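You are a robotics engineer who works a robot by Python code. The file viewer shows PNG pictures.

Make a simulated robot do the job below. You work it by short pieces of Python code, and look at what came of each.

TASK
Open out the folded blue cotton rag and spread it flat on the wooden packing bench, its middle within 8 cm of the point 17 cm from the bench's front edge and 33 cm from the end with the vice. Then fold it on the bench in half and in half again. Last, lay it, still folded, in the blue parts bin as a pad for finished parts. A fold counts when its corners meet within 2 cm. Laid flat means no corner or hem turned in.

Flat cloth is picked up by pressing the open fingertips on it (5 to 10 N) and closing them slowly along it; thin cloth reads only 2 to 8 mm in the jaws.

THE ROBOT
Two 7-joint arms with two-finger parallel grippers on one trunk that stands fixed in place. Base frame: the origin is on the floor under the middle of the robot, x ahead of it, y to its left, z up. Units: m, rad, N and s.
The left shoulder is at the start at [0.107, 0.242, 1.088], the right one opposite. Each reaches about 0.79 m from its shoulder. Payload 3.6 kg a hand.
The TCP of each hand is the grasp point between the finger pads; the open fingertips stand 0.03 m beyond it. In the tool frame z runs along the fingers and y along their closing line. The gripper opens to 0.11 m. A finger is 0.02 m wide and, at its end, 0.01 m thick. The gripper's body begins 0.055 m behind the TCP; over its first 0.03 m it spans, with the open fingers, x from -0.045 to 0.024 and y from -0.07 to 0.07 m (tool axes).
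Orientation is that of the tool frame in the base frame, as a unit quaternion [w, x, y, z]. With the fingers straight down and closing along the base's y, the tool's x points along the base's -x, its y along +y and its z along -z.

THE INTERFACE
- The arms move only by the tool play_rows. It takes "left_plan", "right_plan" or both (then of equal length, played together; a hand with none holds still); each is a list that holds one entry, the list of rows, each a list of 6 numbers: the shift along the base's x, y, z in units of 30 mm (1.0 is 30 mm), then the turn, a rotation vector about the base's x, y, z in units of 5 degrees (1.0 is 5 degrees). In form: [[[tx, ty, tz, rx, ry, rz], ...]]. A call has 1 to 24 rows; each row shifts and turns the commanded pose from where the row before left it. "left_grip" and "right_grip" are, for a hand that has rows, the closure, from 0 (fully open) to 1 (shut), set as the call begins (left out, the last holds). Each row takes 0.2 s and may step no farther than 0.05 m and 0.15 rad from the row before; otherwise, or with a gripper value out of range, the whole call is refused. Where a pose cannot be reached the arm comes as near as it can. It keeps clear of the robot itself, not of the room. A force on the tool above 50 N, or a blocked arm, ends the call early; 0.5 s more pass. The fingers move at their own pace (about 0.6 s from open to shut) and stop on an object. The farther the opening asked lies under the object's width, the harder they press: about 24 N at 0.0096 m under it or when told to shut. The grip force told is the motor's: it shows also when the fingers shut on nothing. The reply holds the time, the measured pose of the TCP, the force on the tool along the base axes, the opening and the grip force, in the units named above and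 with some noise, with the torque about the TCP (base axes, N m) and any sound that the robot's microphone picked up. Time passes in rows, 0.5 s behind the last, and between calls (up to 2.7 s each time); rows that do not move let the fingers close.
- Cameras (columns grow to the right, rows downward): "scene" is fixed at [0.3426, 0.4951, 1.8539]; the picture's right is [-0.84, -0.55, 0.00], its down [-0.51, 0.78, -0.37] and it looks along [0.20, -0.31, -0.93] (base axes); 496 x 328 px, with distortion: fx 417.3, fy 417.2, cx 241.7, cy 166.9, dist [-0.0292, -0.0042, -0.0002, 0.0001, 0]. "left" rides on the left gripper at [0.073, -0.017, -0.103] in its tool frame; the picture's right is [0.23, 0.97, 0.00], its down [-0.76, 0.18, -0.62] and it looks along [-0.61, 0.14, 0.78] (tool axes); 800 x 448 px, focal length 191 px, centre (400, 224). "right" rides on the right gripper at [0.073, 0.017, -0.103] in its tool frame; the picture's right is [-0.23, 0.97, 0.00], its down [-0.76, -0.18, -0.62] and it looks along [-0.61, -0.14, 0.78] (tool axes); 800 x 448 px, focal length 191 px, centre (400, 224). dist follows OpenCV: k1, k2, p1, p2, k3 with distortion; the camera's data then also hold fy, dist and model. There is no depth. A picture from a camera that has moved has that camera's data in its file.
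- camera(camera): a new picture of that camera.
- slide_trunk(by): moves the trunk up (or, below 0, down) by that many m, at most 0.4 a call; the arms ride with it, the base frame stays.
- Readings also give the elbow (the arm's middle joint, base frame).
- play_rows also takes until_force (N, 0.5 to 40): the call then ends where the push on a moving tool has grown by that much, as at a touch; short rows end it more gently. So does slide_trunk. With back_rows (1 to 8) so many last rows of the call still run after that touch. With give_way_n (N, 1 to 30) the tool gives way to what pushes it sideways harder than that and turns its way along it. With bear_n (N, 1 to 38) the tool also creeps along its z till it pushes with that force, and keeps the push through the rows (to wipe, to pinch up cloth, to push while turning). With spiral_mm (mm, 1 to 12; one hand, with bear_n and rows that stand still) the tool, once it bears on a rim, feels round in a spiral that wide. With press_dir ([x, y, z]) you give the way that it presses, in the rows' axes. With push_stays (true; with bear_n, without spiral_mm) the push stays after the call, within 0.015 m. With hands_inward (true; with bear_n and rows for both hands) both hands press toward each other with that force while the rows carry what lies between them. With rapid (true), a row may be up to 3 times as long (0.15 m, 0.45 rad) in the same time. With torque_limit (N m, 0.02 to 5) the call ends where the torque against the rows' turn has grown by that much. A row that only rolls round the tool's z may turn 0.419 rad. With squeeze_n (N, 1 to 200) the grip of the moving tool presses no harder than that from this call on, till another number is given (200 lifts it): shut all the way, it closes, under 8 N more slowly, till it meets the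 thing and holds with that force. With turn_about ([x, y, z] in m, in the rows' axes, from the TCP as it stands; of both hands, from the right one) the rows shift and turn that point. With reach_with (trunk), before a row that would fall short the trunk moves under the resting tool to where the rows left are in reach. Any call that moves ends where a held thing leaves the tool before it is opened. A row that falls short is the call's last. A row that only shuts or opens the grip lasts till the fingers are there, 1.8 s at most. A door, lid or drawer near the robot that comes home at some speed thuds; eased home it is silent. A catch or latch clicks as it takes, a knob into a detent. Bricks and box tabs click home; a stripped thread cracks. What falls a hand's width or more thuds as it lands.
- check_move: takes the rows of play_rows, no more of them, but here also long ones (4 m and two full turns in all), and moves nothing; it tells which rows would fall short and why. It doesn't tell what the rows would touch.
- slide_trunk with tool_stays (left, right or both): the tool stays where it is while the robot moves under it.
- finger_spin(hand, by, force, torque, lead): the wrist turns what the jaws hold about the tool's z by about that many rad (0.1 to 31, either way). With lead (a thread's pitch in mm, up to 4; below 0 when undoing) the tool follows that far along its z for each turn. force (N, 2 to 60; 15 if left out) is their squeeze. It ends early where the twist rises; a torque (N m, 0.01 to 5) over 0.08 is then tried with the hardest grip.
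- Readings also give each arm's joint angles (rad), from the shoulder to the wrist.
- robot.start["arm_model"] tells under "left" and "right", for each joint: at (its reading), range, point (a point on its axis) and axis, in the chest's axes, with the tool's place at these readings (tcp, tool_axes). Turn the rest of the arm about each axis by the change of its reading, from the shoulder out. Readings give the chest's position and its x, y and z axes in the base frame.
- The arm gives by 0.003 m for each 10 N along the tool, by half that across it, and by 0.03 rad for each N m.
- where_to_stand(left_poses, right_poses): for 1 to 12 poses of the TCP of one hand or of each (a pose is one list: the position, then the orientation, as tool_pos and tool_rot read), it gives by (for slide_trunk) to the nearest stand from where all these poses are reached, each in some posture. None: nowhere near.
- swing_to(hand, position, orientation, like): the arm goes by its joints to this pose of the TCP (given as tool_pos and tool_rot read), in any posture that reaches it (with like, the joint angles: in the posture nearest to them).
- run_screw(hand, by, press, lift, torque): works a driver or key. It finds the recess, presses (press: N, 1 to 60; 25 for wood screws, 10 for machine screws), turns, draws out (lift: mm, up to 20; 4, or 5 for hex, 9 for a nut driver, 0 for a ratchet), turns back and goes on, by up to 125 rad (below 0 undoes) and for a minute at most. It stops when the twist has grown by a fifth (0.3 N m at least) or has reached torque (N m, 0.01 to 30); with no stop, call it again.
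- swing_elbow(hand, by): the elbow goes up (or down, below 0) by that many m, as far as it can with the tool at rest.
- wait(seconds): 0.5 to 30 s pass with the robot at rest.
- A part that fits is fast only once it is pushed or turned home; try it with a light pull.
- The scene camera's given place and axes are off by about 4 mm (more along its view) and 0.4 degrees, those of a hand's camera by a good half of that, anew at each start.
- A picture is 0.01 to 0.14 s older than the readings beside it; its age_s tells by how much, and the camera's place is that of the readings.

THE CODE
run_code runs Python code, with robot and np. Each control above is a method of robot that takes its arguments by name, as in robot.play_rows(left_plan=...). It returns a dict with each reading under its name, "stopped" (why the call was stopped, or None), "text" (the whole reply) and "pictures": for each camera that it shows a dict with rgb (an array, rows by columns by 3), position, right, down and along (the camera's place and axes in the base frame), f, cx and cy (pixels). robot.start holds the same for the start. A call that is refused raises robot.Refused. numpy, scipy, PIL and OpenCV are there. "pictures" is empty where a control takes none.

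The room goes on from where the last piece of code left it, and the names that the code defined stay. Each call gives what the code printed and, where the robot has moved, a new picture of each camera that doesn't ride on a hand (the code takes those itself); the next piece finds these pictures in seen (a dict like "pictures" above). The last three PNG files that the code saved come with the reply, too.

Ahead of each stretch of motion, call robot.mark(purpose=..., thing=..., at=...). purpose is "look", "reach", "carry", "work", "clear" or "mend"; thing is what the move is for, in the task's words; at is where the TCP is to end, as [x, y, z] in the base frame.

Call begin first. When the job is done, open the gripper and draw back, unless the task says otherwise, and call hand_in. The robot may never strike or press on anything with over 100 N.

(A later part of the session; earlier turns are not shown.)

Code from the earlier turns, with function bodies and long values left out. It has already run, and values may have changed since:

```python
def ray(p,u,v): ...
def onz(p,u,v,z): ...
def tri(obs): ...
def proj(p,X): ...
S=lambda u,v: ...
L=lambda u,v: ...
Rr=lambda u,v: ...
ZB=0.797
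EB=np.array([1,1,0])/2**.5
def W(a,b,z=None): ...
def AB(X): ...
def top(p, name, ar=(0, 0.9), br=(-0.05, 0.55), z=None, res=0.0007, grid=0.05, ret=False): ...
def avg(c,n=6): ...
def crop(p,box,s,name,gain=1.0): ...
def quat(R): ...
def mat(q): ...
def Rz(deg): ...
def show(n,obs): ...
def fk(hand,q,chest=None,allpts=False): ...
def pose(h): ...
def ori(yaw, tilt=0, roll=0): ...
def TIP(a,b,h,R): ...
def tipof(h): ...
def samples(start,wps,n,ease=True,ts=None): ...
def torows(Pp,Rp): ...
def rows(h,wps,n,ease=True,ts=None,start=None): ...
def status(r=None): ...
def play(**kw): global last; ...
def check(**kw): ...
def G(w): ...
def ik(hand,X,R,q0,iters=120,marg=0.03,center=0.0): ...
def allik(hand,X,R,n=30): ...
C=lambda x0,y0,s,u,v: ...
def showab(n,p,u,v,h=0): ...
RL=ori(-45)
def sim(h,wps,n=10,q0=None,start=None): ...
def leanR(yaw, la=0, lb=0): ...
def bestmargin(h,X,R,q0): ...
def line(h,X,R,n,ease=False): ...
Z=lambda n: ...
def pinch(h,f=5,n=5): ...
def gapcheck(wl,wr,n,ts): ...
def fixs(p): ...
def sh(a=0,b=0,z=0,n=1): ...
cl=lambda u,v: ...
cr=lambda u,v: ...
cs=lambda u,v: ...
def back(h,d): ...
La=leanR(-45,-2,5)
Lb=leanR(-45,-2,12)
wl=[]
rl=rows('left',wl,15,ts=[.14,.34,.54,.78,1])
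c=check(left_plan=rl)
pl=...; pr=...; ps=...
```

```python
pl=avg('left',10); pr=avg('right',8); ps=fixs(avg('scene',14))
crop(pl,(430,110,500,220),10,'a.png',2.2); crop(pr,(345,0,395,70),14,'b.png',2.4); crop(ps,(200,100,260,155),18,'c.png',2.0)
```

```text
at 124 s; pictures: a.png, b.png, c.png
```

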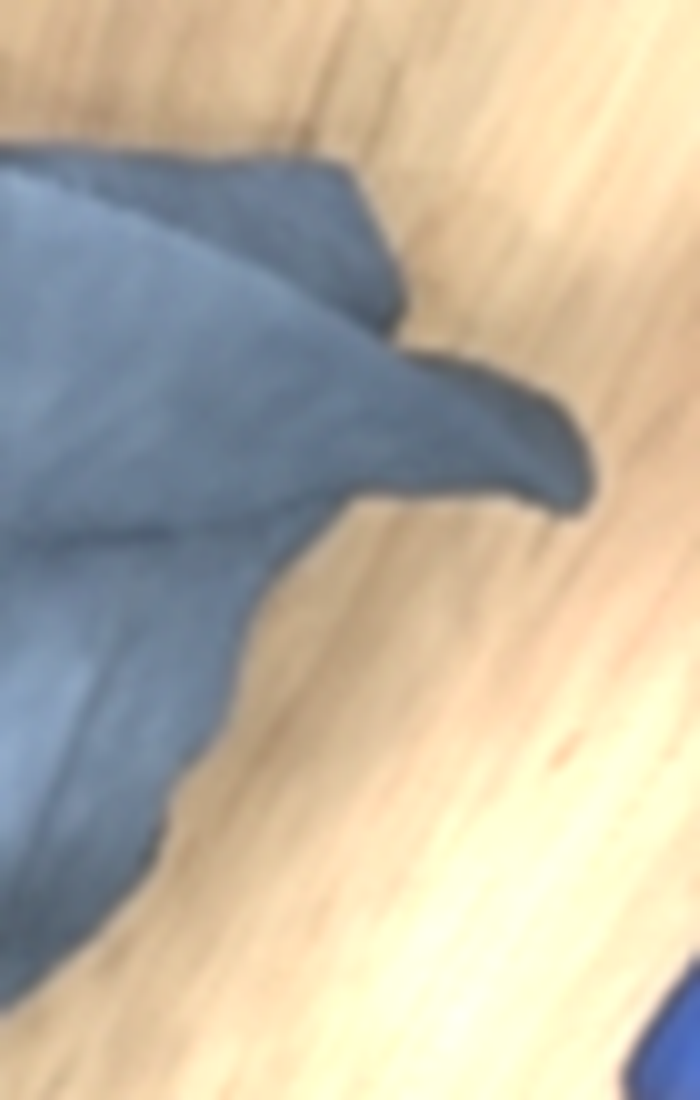

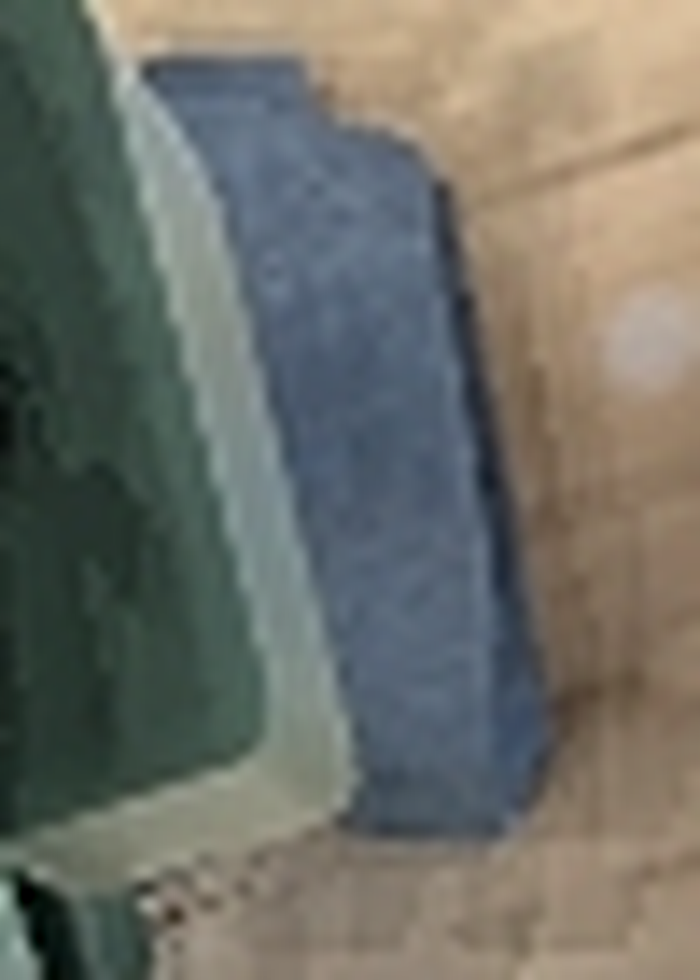

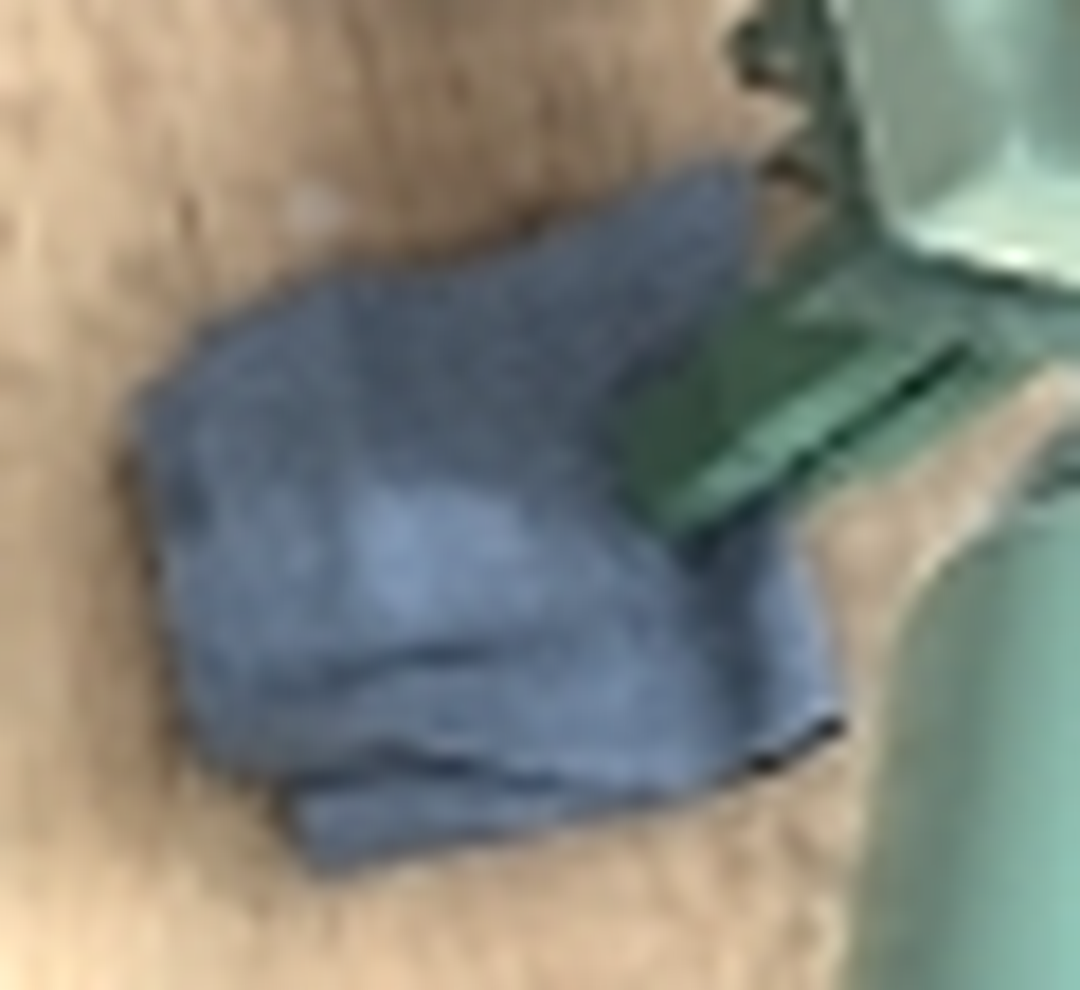

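```python
cl=lambda u,v:(pl,*C(430,110,10,u,v)); cr=lambda u,v:(pr,*C(345,0,14,u,v)); cs=lambda u,v:(ps,*C(200,100,18,u,v))
for h in (.01,.02,.03,.04,.05):
    X=onz(*cl(585,500),ZB+h); uv=proj(ps,X)[0]; print(h,AB(X).round(3),((uv-[200,100]+.5)*18).round())
show('bottom chamfer a',[cl(340,165),cs(320,878)])
show('bottom chamfer b',[cl(405,300),cs(280,810)])
show('top free chamfer far',[cl(160,860),cs(135,415)])
show('top free chamfer far R',[cr(305,62),cs(135,415)])
show('top free chamfer side',[cr(440,180),cs(330,275)])
show('spine free end',[cr(500,835),cs(745,165)])
show('centre point',[(pl,*C(340,80,5,318,250)),cs(840,715)])
top(ps,'c.png',ar=(.24,.42),br=(0.06,.24),z=ZB+.009,res=0.0002,grid=0.02)
top(pr,'b.png',ar=(.24,.42),br=(0.06,.24),z=ZB+.009,res=0.0002,grid=0.02)
```

```text
0.01 [0.35  0.244] [-166.  753.]
0.02 [0.357 0.22 ] [-11. 732.]
0.03 [0.363 0.196] [146. 712.]
0.04 [0.37  0.172] [307. 691.]
0.05 [0.376 0.148] [470. 670.]
bottom chamfer a [0.649 0.133 0.801] ab [0.384 0.175] h 0.004 [0.0005, 0.0005]
bottom chamfer b [0.657 0.13  0.81 ] ab [0.376 0.179] h 0.013 [0.0003, 0.0003]
top free chamfer far [0.713 0.089 0.807] ab [0.307 0.189] h 0.01 [0.0037, 0.0037]
top free chamfer far R [0.72  0.083 0.803] ab [0.298 0.189] h 0.006 [0.0028, 0.0028]
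top free chamfer side [0.704 0.051 0.816] ab [0.286 0.156] h 0.019 [0.0032, 0.0032]
spine free end [0.655 0.004 0.823] ab [0.288 0.087] h 0.026 [0.0004, 0.0004]
centre point [0.591 0.074 0.818] ab [0.383 0.092] h 0.021 [0.0013, 0.0013]
at 124 s; pictures: c.png, b.png
```

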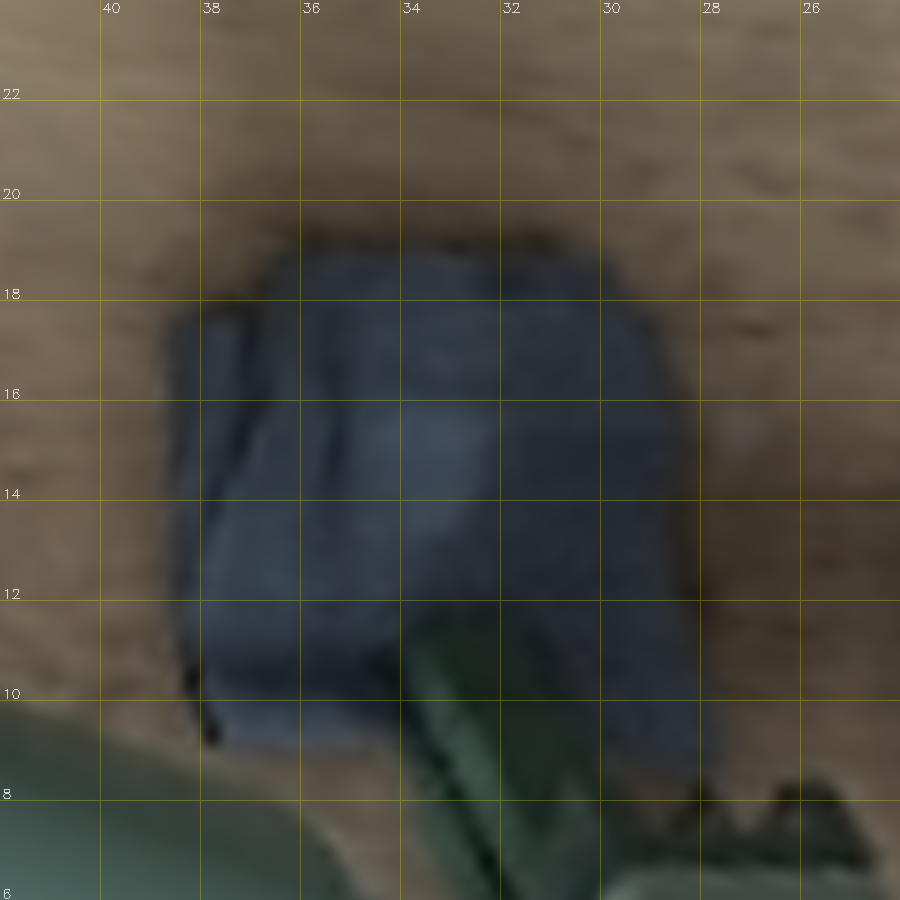

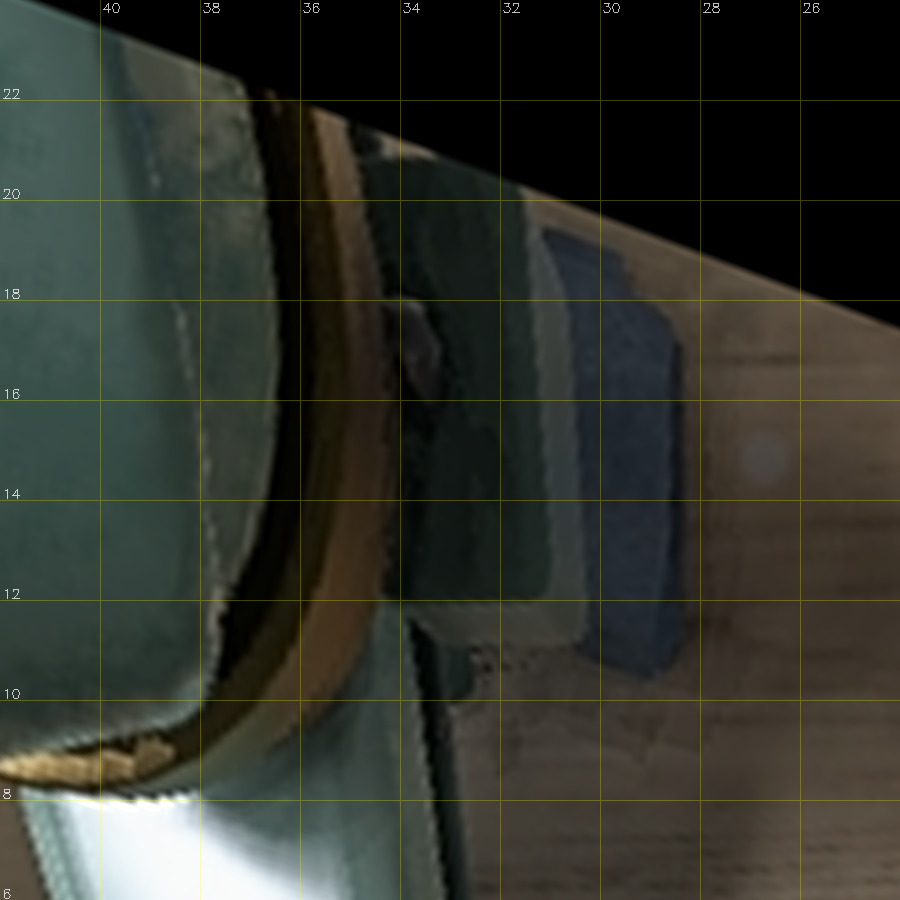

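```python
X,R=pose('left')
robot.mark(purpose='clear',thing='blue cotton rag, folded twice',at=(X-.04*R[:,2]).round(3).tolist())
Rm=leanR(-45,-2,33)
rl=Z(1)+rows('left',[(X-.02*R[:,2]-.004*EB,R),(X-.04*R[:,2]-.006*EB,R)],4)
play(left_plan=rl,left_grip=G(.013)); status()
Rm=leanR(-45,-2,16); Rh=leanR(-45,-3,2)
wl=[(TIP(.334,.11,.062,Rm),Rm),(TIP(.335,.145,.058,Rh),Rh)]
rl=rows('left',wl,8)
c=check(left_plan=rl)
if 'short' not in c['text']:
    robot.mark(purpose='reach',thing='blue cotton rag, raised edge of the packet',at=wl[-1][0].round(3).tolist())
    play(left_plan=rl,left_grip=G(.034)); status()
    pl=avg('left',6); pr=avg('right',8); ps=fixs(avg('scene',6))
    crop(pl,(320,100,500,250),7,'a.png',1.9); crop(pr,(280,0,410,90),11,'b.png',1.9)
    top(pl,'c.png',ar=(.24,.42),br=(0.06,.24),z=ZB+.009,res=0.0002,grid=0.02)
```

```text
left tip [0.3361 0.0759 0.0478] F [-0.4, -0.3, 0.8] w 0.0133 gf 0.1 q [2.777, -0.002, -1.868, 1.632, 2.421, -2.103, 1.398]
right tip [ 0.2835 -0.0982  0.099 ] F [-1.1, 0.2, -0.5] w 0.012 gf 0.1 q [2.241, 0.986, -0.972, 2.367, -1.972, 1.714, 0.161]
clock 125.7 stopped None [] chest [0.181, -0.0001, 0.8958]
check: every row is in reach
left tip [0.3343 0.1443 0.0559] F [-0.6, 0.0, -0.4] w 0.0343 gf 0.0 q [2.529, 0.295, -1.635, 1.297, 2.625, -2.105, 0.949]
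right tip [ 0.2836 -0.098   0.099 ] F [-0.4, -0.1, -0.9] w 0.012 gf 0.0 q [2.236, 0.988, -0.976, 2.368, -1.974, 1.71, 0.161]
clock 127.9 stopped None [] chest [0.1814, -0.0003, 0.8971]
at 128 s; pictures: scene, a.png, b.png, c.png
```

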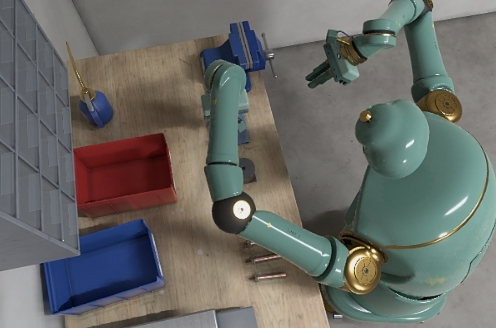

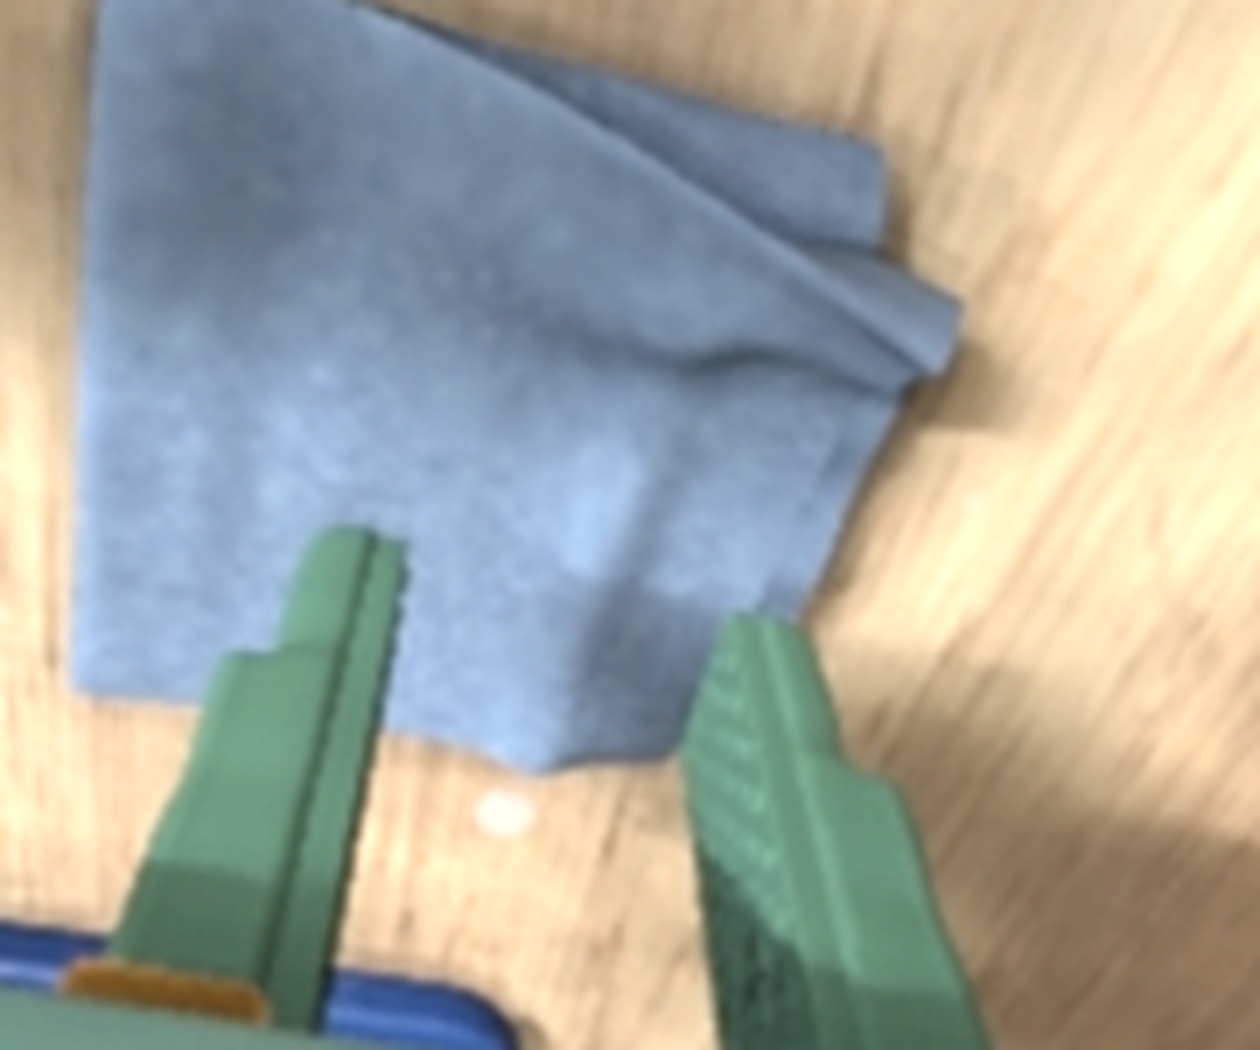

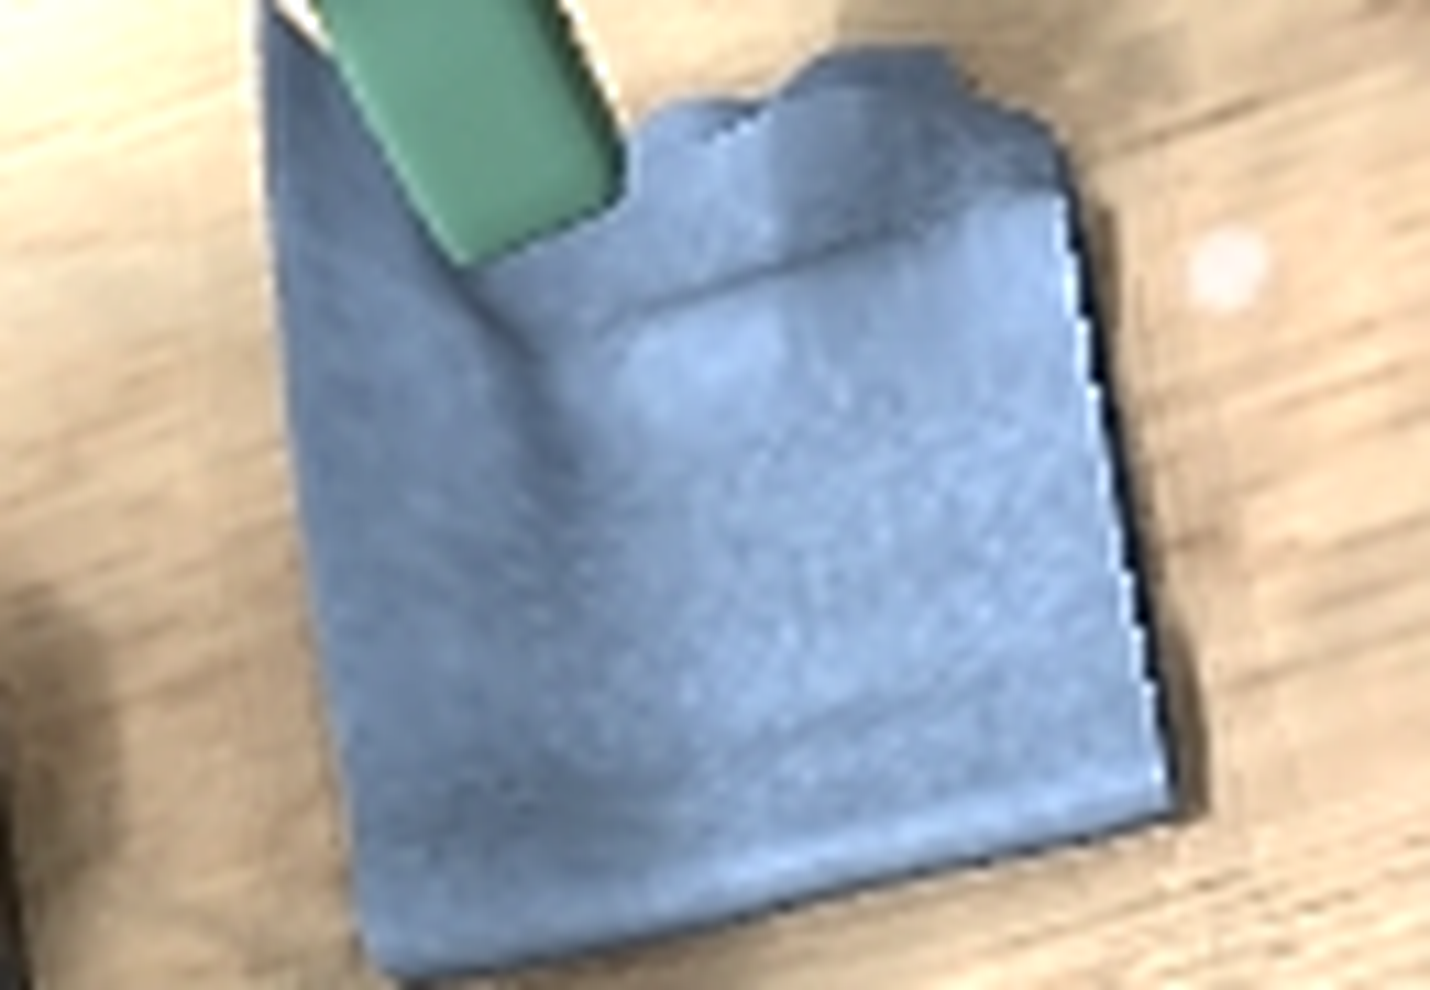

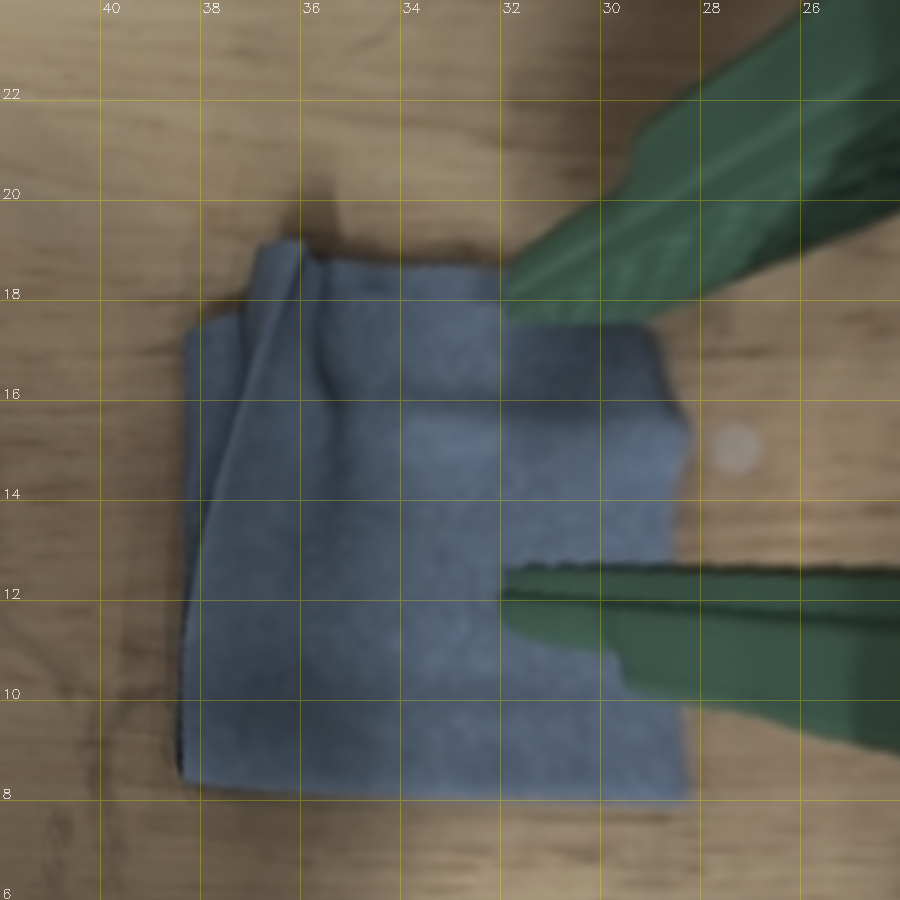

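```python
Ri=leanR(-45,-1,0)
robot.mark(purpose='work',thing='blue cotton rag: stroke the raised edge flat',at=TIP(.375,.152,.007,Ri).round(3).tolist())
wl=[(TIP(.335,.151,.03,Ri),Ri),(TIP(.343,.152,.017,Ri),Ri),(TIP(.365,.152,.014,Ri),Ri),(TIP(.376,.152,.009,Ri),Ri)]
play(left_plan=rows('left',wl,10)); status()
play(left_plan=Z(4),bear_n=6); status()
pl=avg('left',3); crop(pl,(320,90,520,260),6,'a.png',1.9)
pr=avg('right',4); crop(pr,(280,0,410,90),11,'b.png',1.9)
```

```text
left tip [0.3768 0.1538 0.0124] F [-0.2, 0.5, 0.9] w 0.0343 gf 0.1 q [2.459, 0.454, -1.644, 1.511, 2.567, -2.033, 0.96]
right tip [ 0.2835 -0.098   0.0989] F [0.0, 0.1, 0.3] w 0.012 gf 0.0 q [2.236, 0.988, -0.976, 2.368, -1.974, 1.709, 0.161]
clock 130.3 stopped None [] chest [0.1814, -0.0003, 0.8971]
left tip [0.3748 0.1537 0.0066] F [0.1, -0.8, 4.7] w 0.0341 gf 0.1 q [2.45, 0.456, -1.644, 1.518, 2.553, -2.026, 0.96]
right tip [ 0.2837 -0.0984  0.0991] F [-0.9, -0.4, 0.2] w 0.012 gf 0.0 q [2.234, 0.988, -0.976, 2.368, -1.976, 1.709, 0.161]
clock 131.3 stopped None [] chest [0.181, -0.0004, 0.8973]
at 131 s; pictures: scene, a.png, b.png
```

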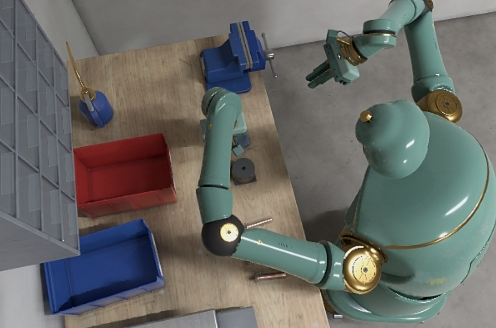

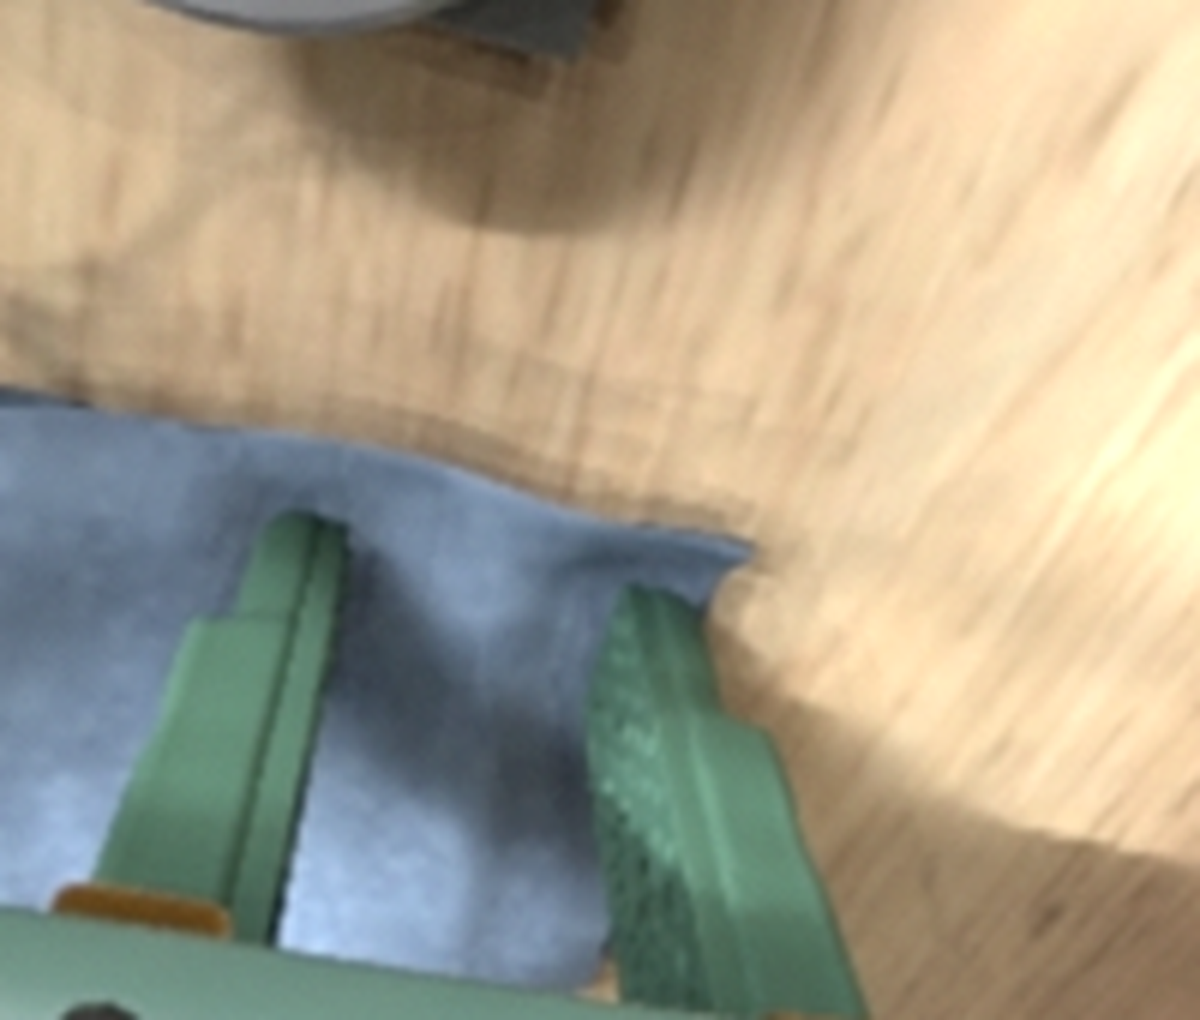

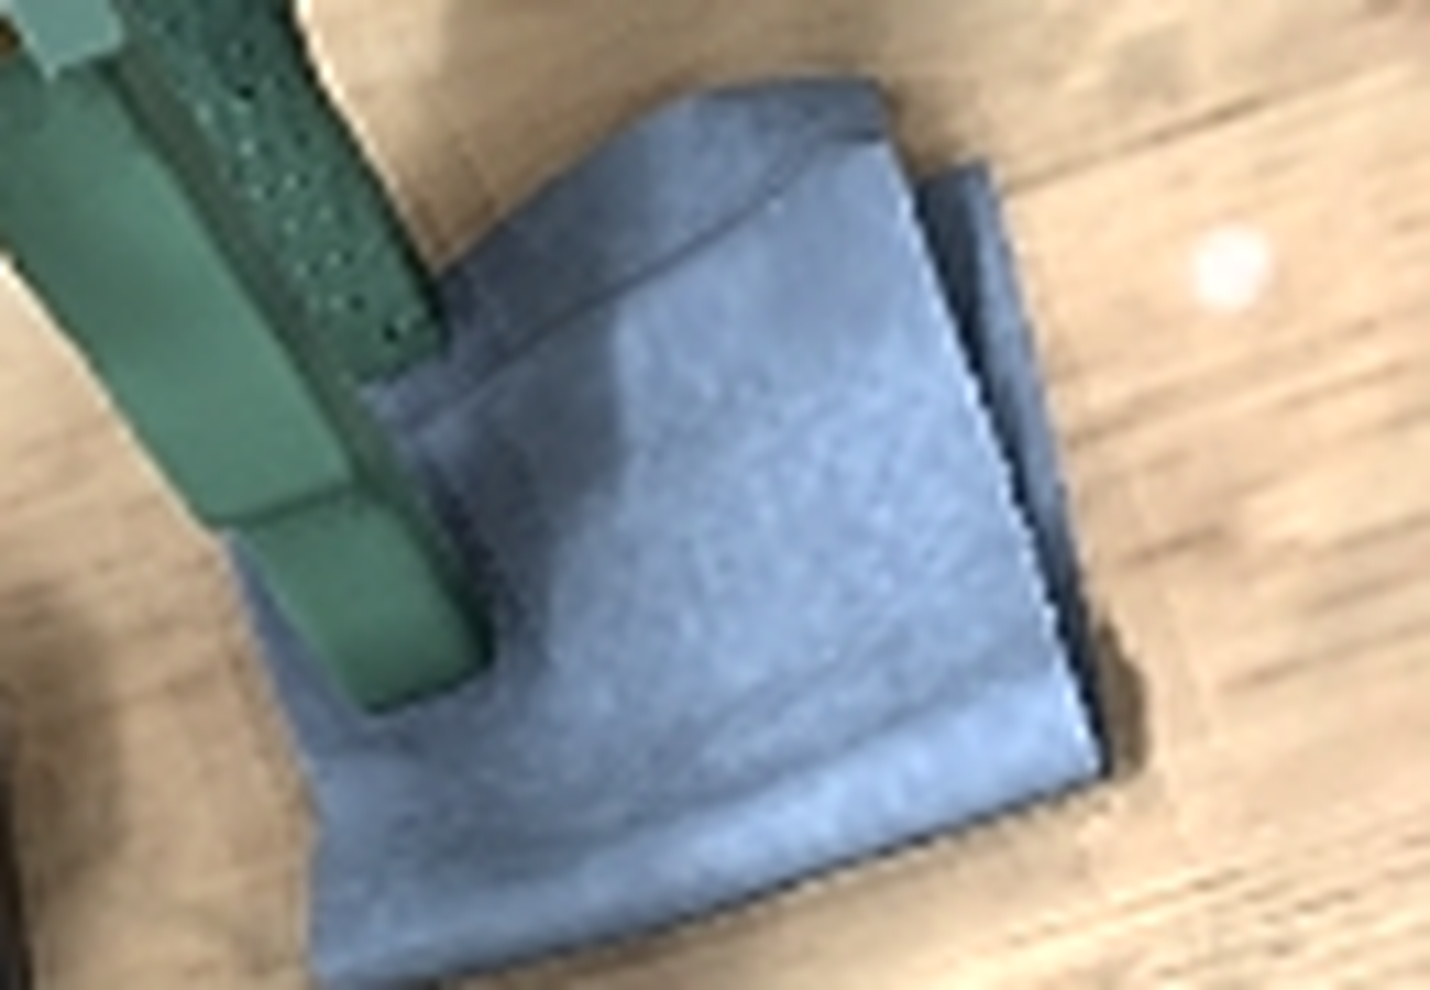

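```python
robot.mark(purpose='clear',thing='blue cotton rag, folded twice',at=TIP(.372,.14,.04,Ri).round(3).tolist())
play(left_plan=rows('left',[(TIP(.375,.153,.02,Ri),Ri),(TIP(.372,.14,.04,Ri),Ri)],5)); status()
pl=avg('left',8); pr=avg('right',10); ps=fixs(avg('scene',6))
crop(pl,(330,110,520,265),7,'a.png',1.9); crop(pr,(280,0,410,90),11,'b.png',1.9)
top(pl,'c.png',ar=(.24,.42),br=(0.06,.24),z=ZB+.008,res=0.0002,grid=0.01)
```

```text
left tip [0.3734 0.1398 0.0395] F [0.7, 0.1, 0.4] w 0.034 gf 0.1 q [2.525, 0.419, -1.651, 1.482, 2.649, -2.072, 0.991]
right tip [ 0.2835 -0.0981  0.099 ] F [0.3, -0.2, -0.9] w 0.012 gf 0.2 q [2.236, 0.988, -0.976, 2.368, -1.974, 1.71, 0.161]
clock 132.7 stopped None [] chest [0.1814, -0.0003, 0.8971]
at 133 s; pictures: scene, a.png, b.png, c.png
```

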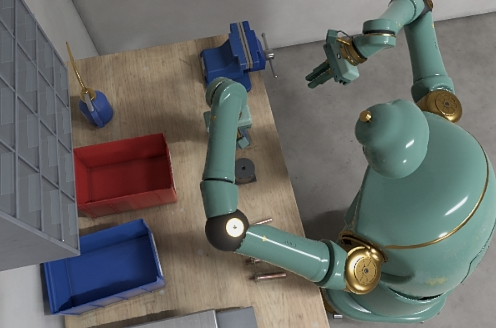

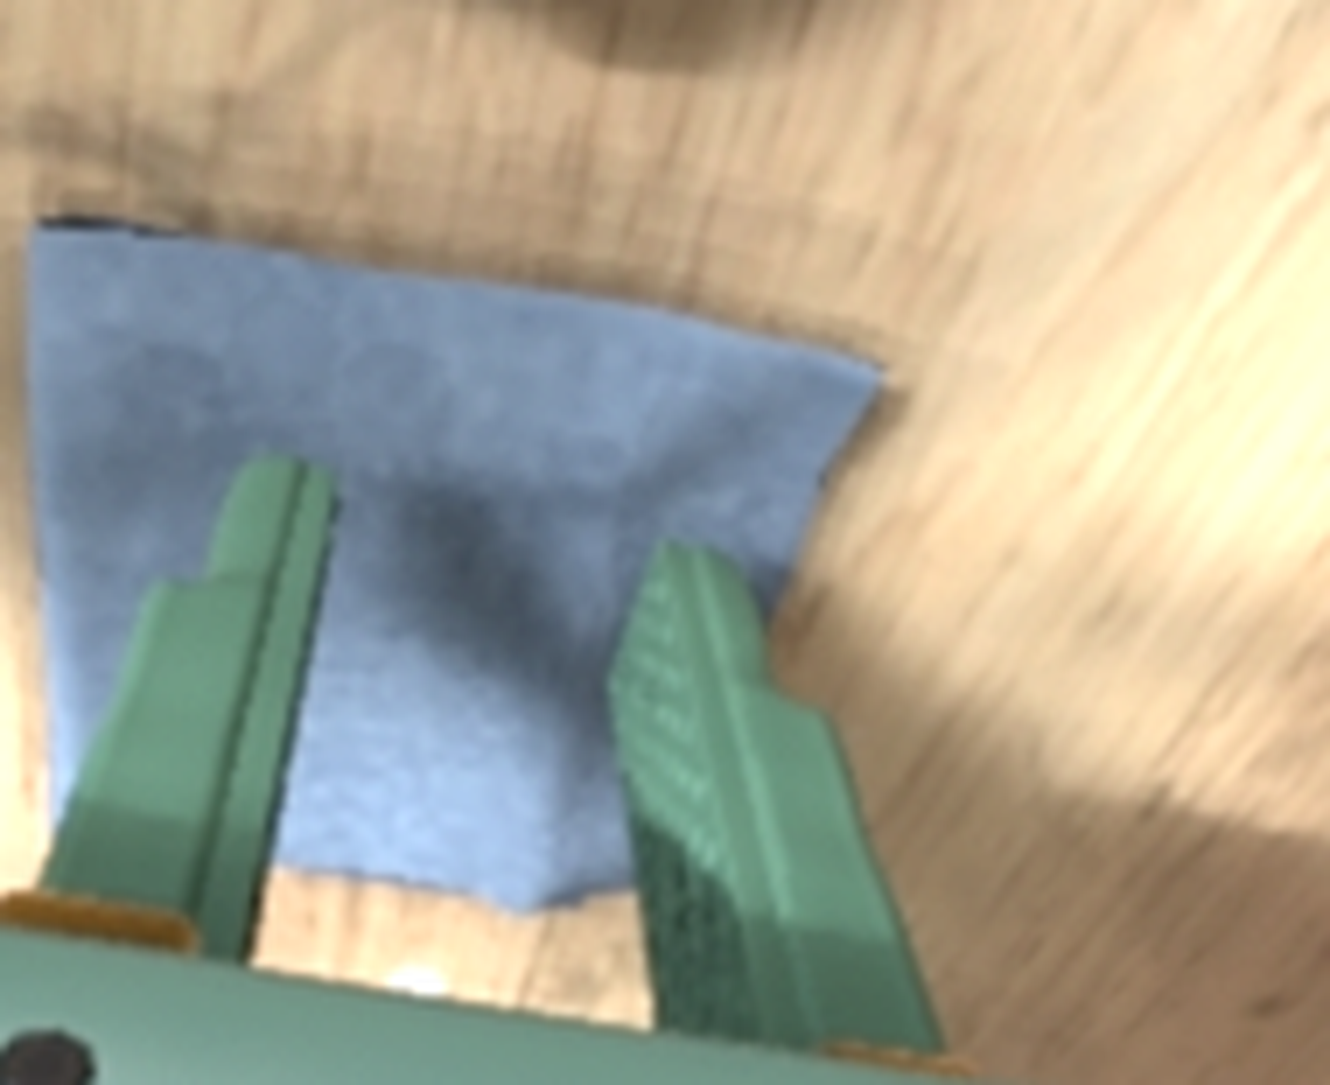

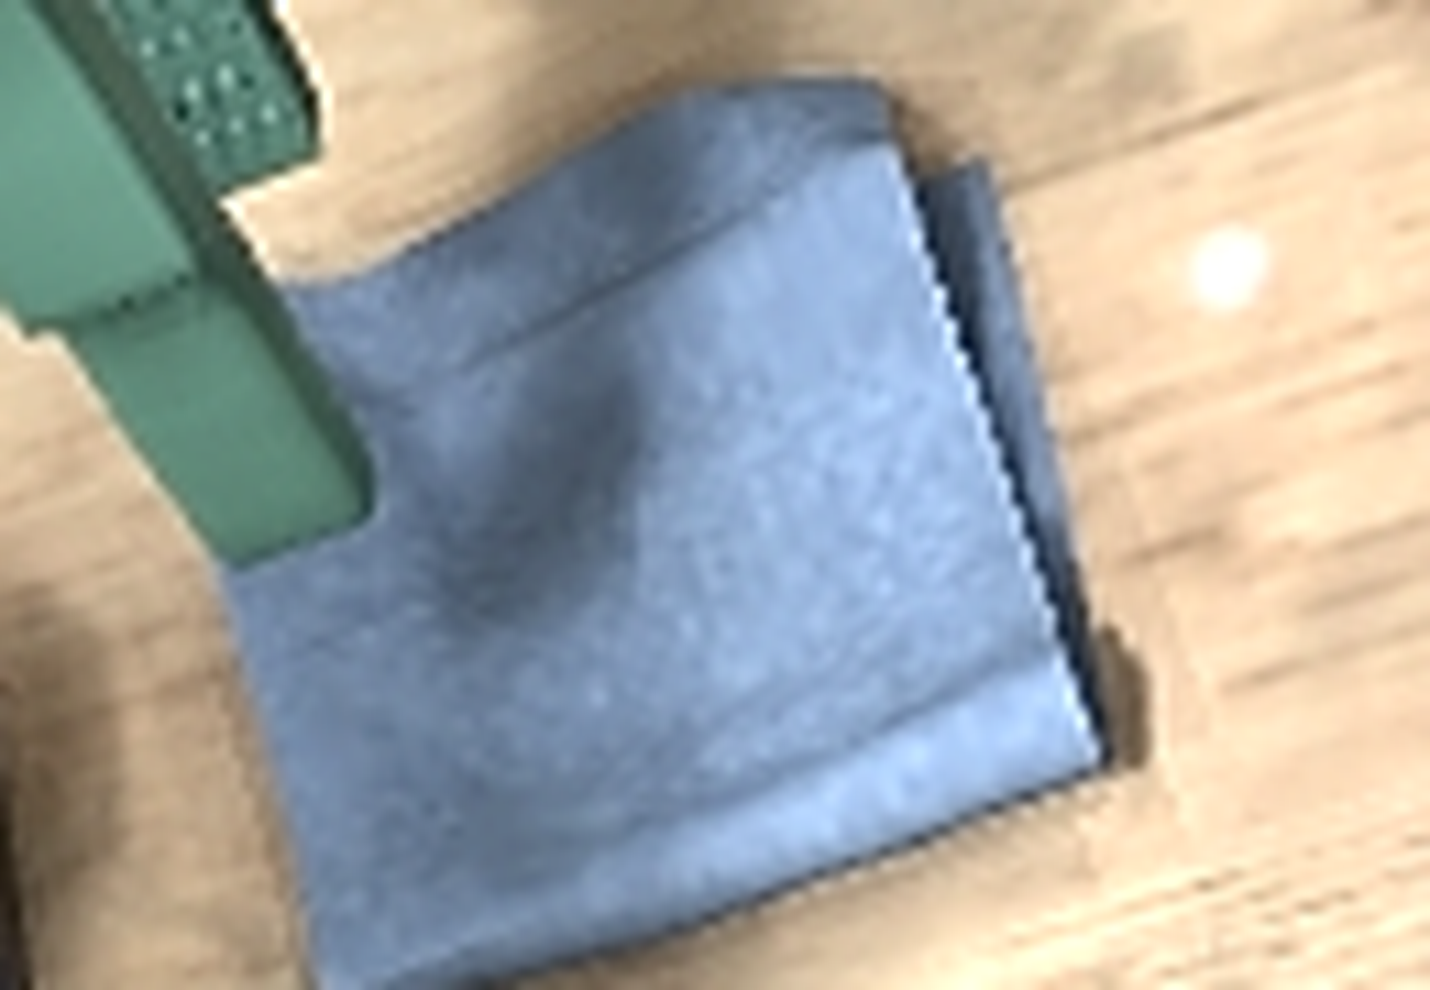

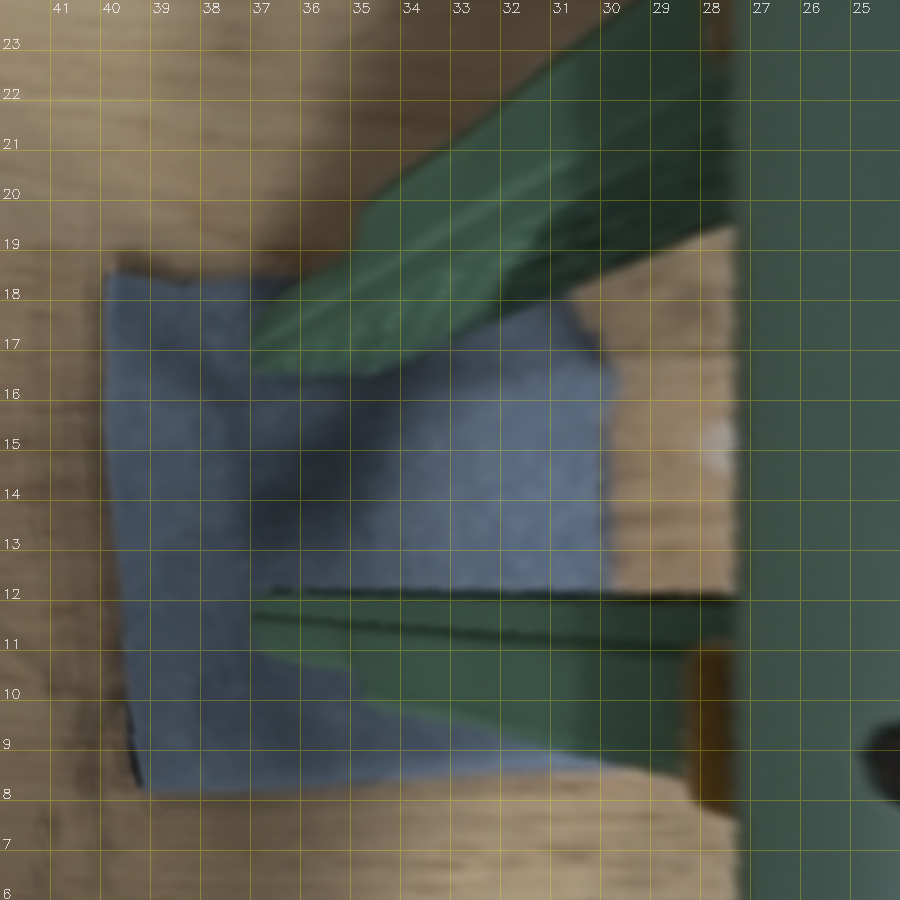

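```python
pr=avg('right',16); crop(pr,(335,0,385,35),24,'b.png',2.0)
top(pr,'c.png',ar=(.24,.42),br=(0.06,.24),z=ZB+.007,res=0.0002,grid=0.01)
cr=lambda u,v:(pr,*C(280,0,11,u,v)); cl=lambda u,v:(pl,*C(330,110,7,u,v))
showab('bottom corner',*cr(985,158),.005); showab('top corner',*cr(878,80),.008); showab('top corner',*cr(878,80),.012)
show('hem ridge end',[cr(895,150),cl(530,910)]); showab('spot',*cr(1230,268),.003); showab('spot L',*cl(415,982),.003)
print(AB(pr['position']),pr['position'][2]-ZB)
```

```text
bottom corner [0.2944 0.1781]
top corner [0.3057 0.1893]
top corner [0.3051 0.1839]
hem ridge end [0.698 0.07  0.814] ab [0.305 0.165] h 0.017 [0.0018, 0.0018]
spot [0.2669 0.1554]
spot L [0.2705 0.1511]
[ 0.26969053 -0.13491597] 0.24729999999999996
at 133 s; pictures: b.png, c.png
```

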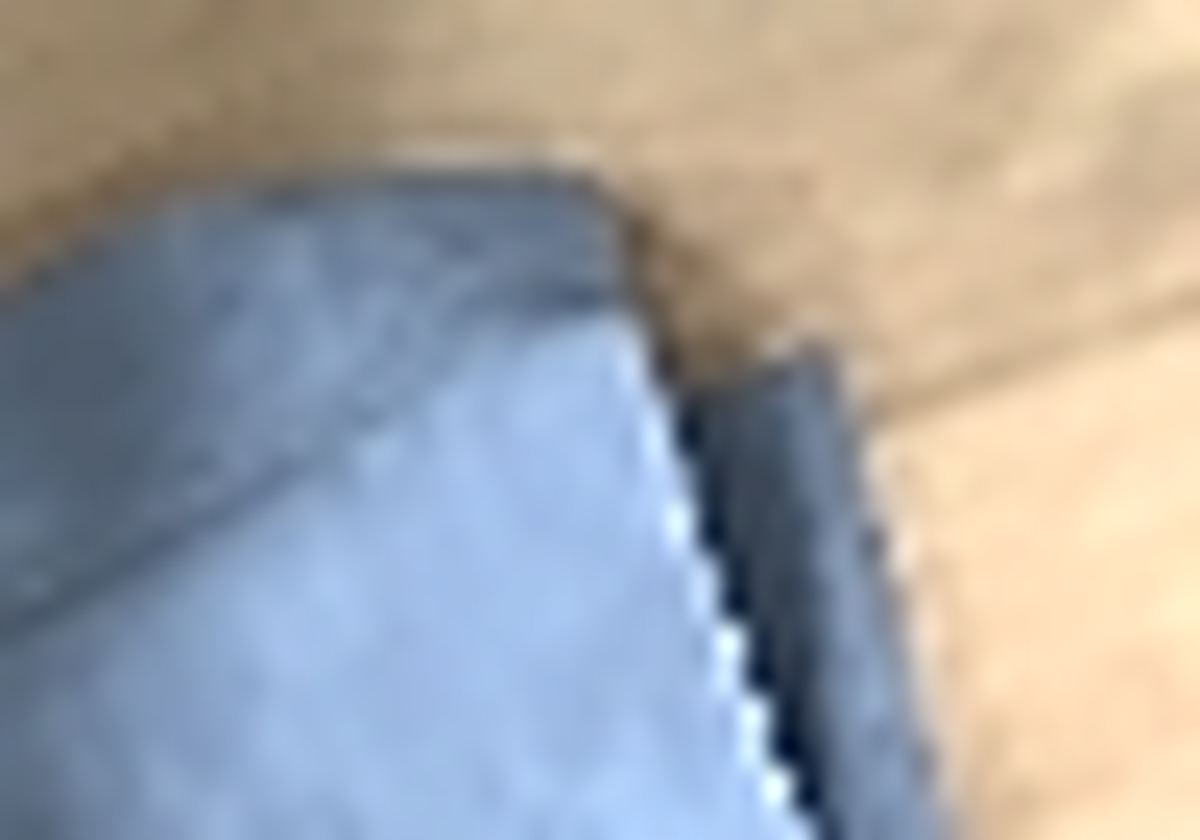

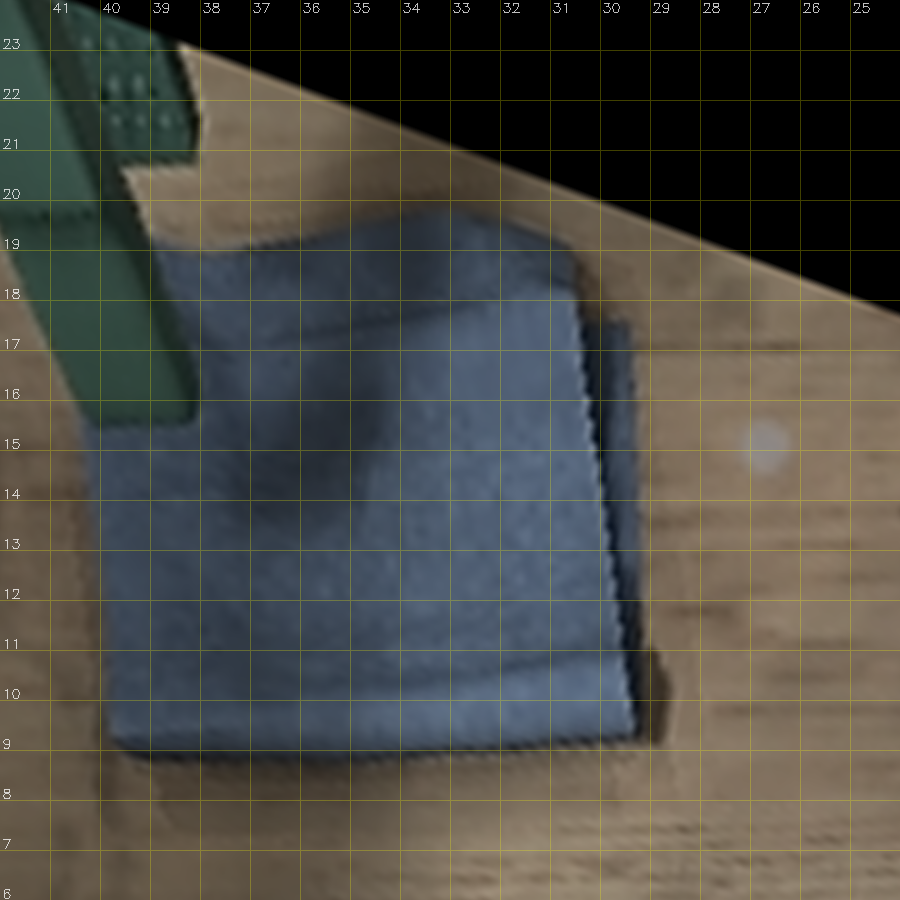

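```python
robot.mark(purpose='mend',thing='blue cotton rag: square the top half on the bottom half',at=TIP(.397,.153,.0075,Ri).round(3).tolist())
wl=[(TIP(.408,.152,.028,Ri),Ri),(TIP(.416,.157,.0075,Ri),Ri)]
r1=rows('left',wl,7)
st=wl[-1]
r2=rows('left',[(TIP(.3965,.153,.0075,Ri),Ri)],6,start=st)
play(left_plan=r1+r2); status()
pl=avg('left',4); pr=avg('right',8)
crop(pl,(330,110,520,265),7,'a.png',1.9)
top(pr,'c.png',ar=(.24,.42),br=(0.06,.24),z=ZB+.007,res=0.0002,grid=0.01); crop(pr,(335,0,385,35),24,'b.png',2.0)
```

```text
left tip [0.3959 0.1531 0.0056] F [0.4, -0.6, -0.2] w 0.034 gf 0.0 q [2.468, 0.513, -1.655, 1.6, 2.569, -2.026, 0.972]
right tip [ 0.2834 -0.0981  0.0989] F [0.1, 0.5, -0.2] w 0.012 gf 0.1 q [2.236, 0.988, -0.976, 2.368, -1.974, 1.71, 0.161]
clock 135.6 stopped None [] chest [0.1815, -0.0004, 0.8971]
at 136 s; pictures: scene, a.png, c.png, b.png
```

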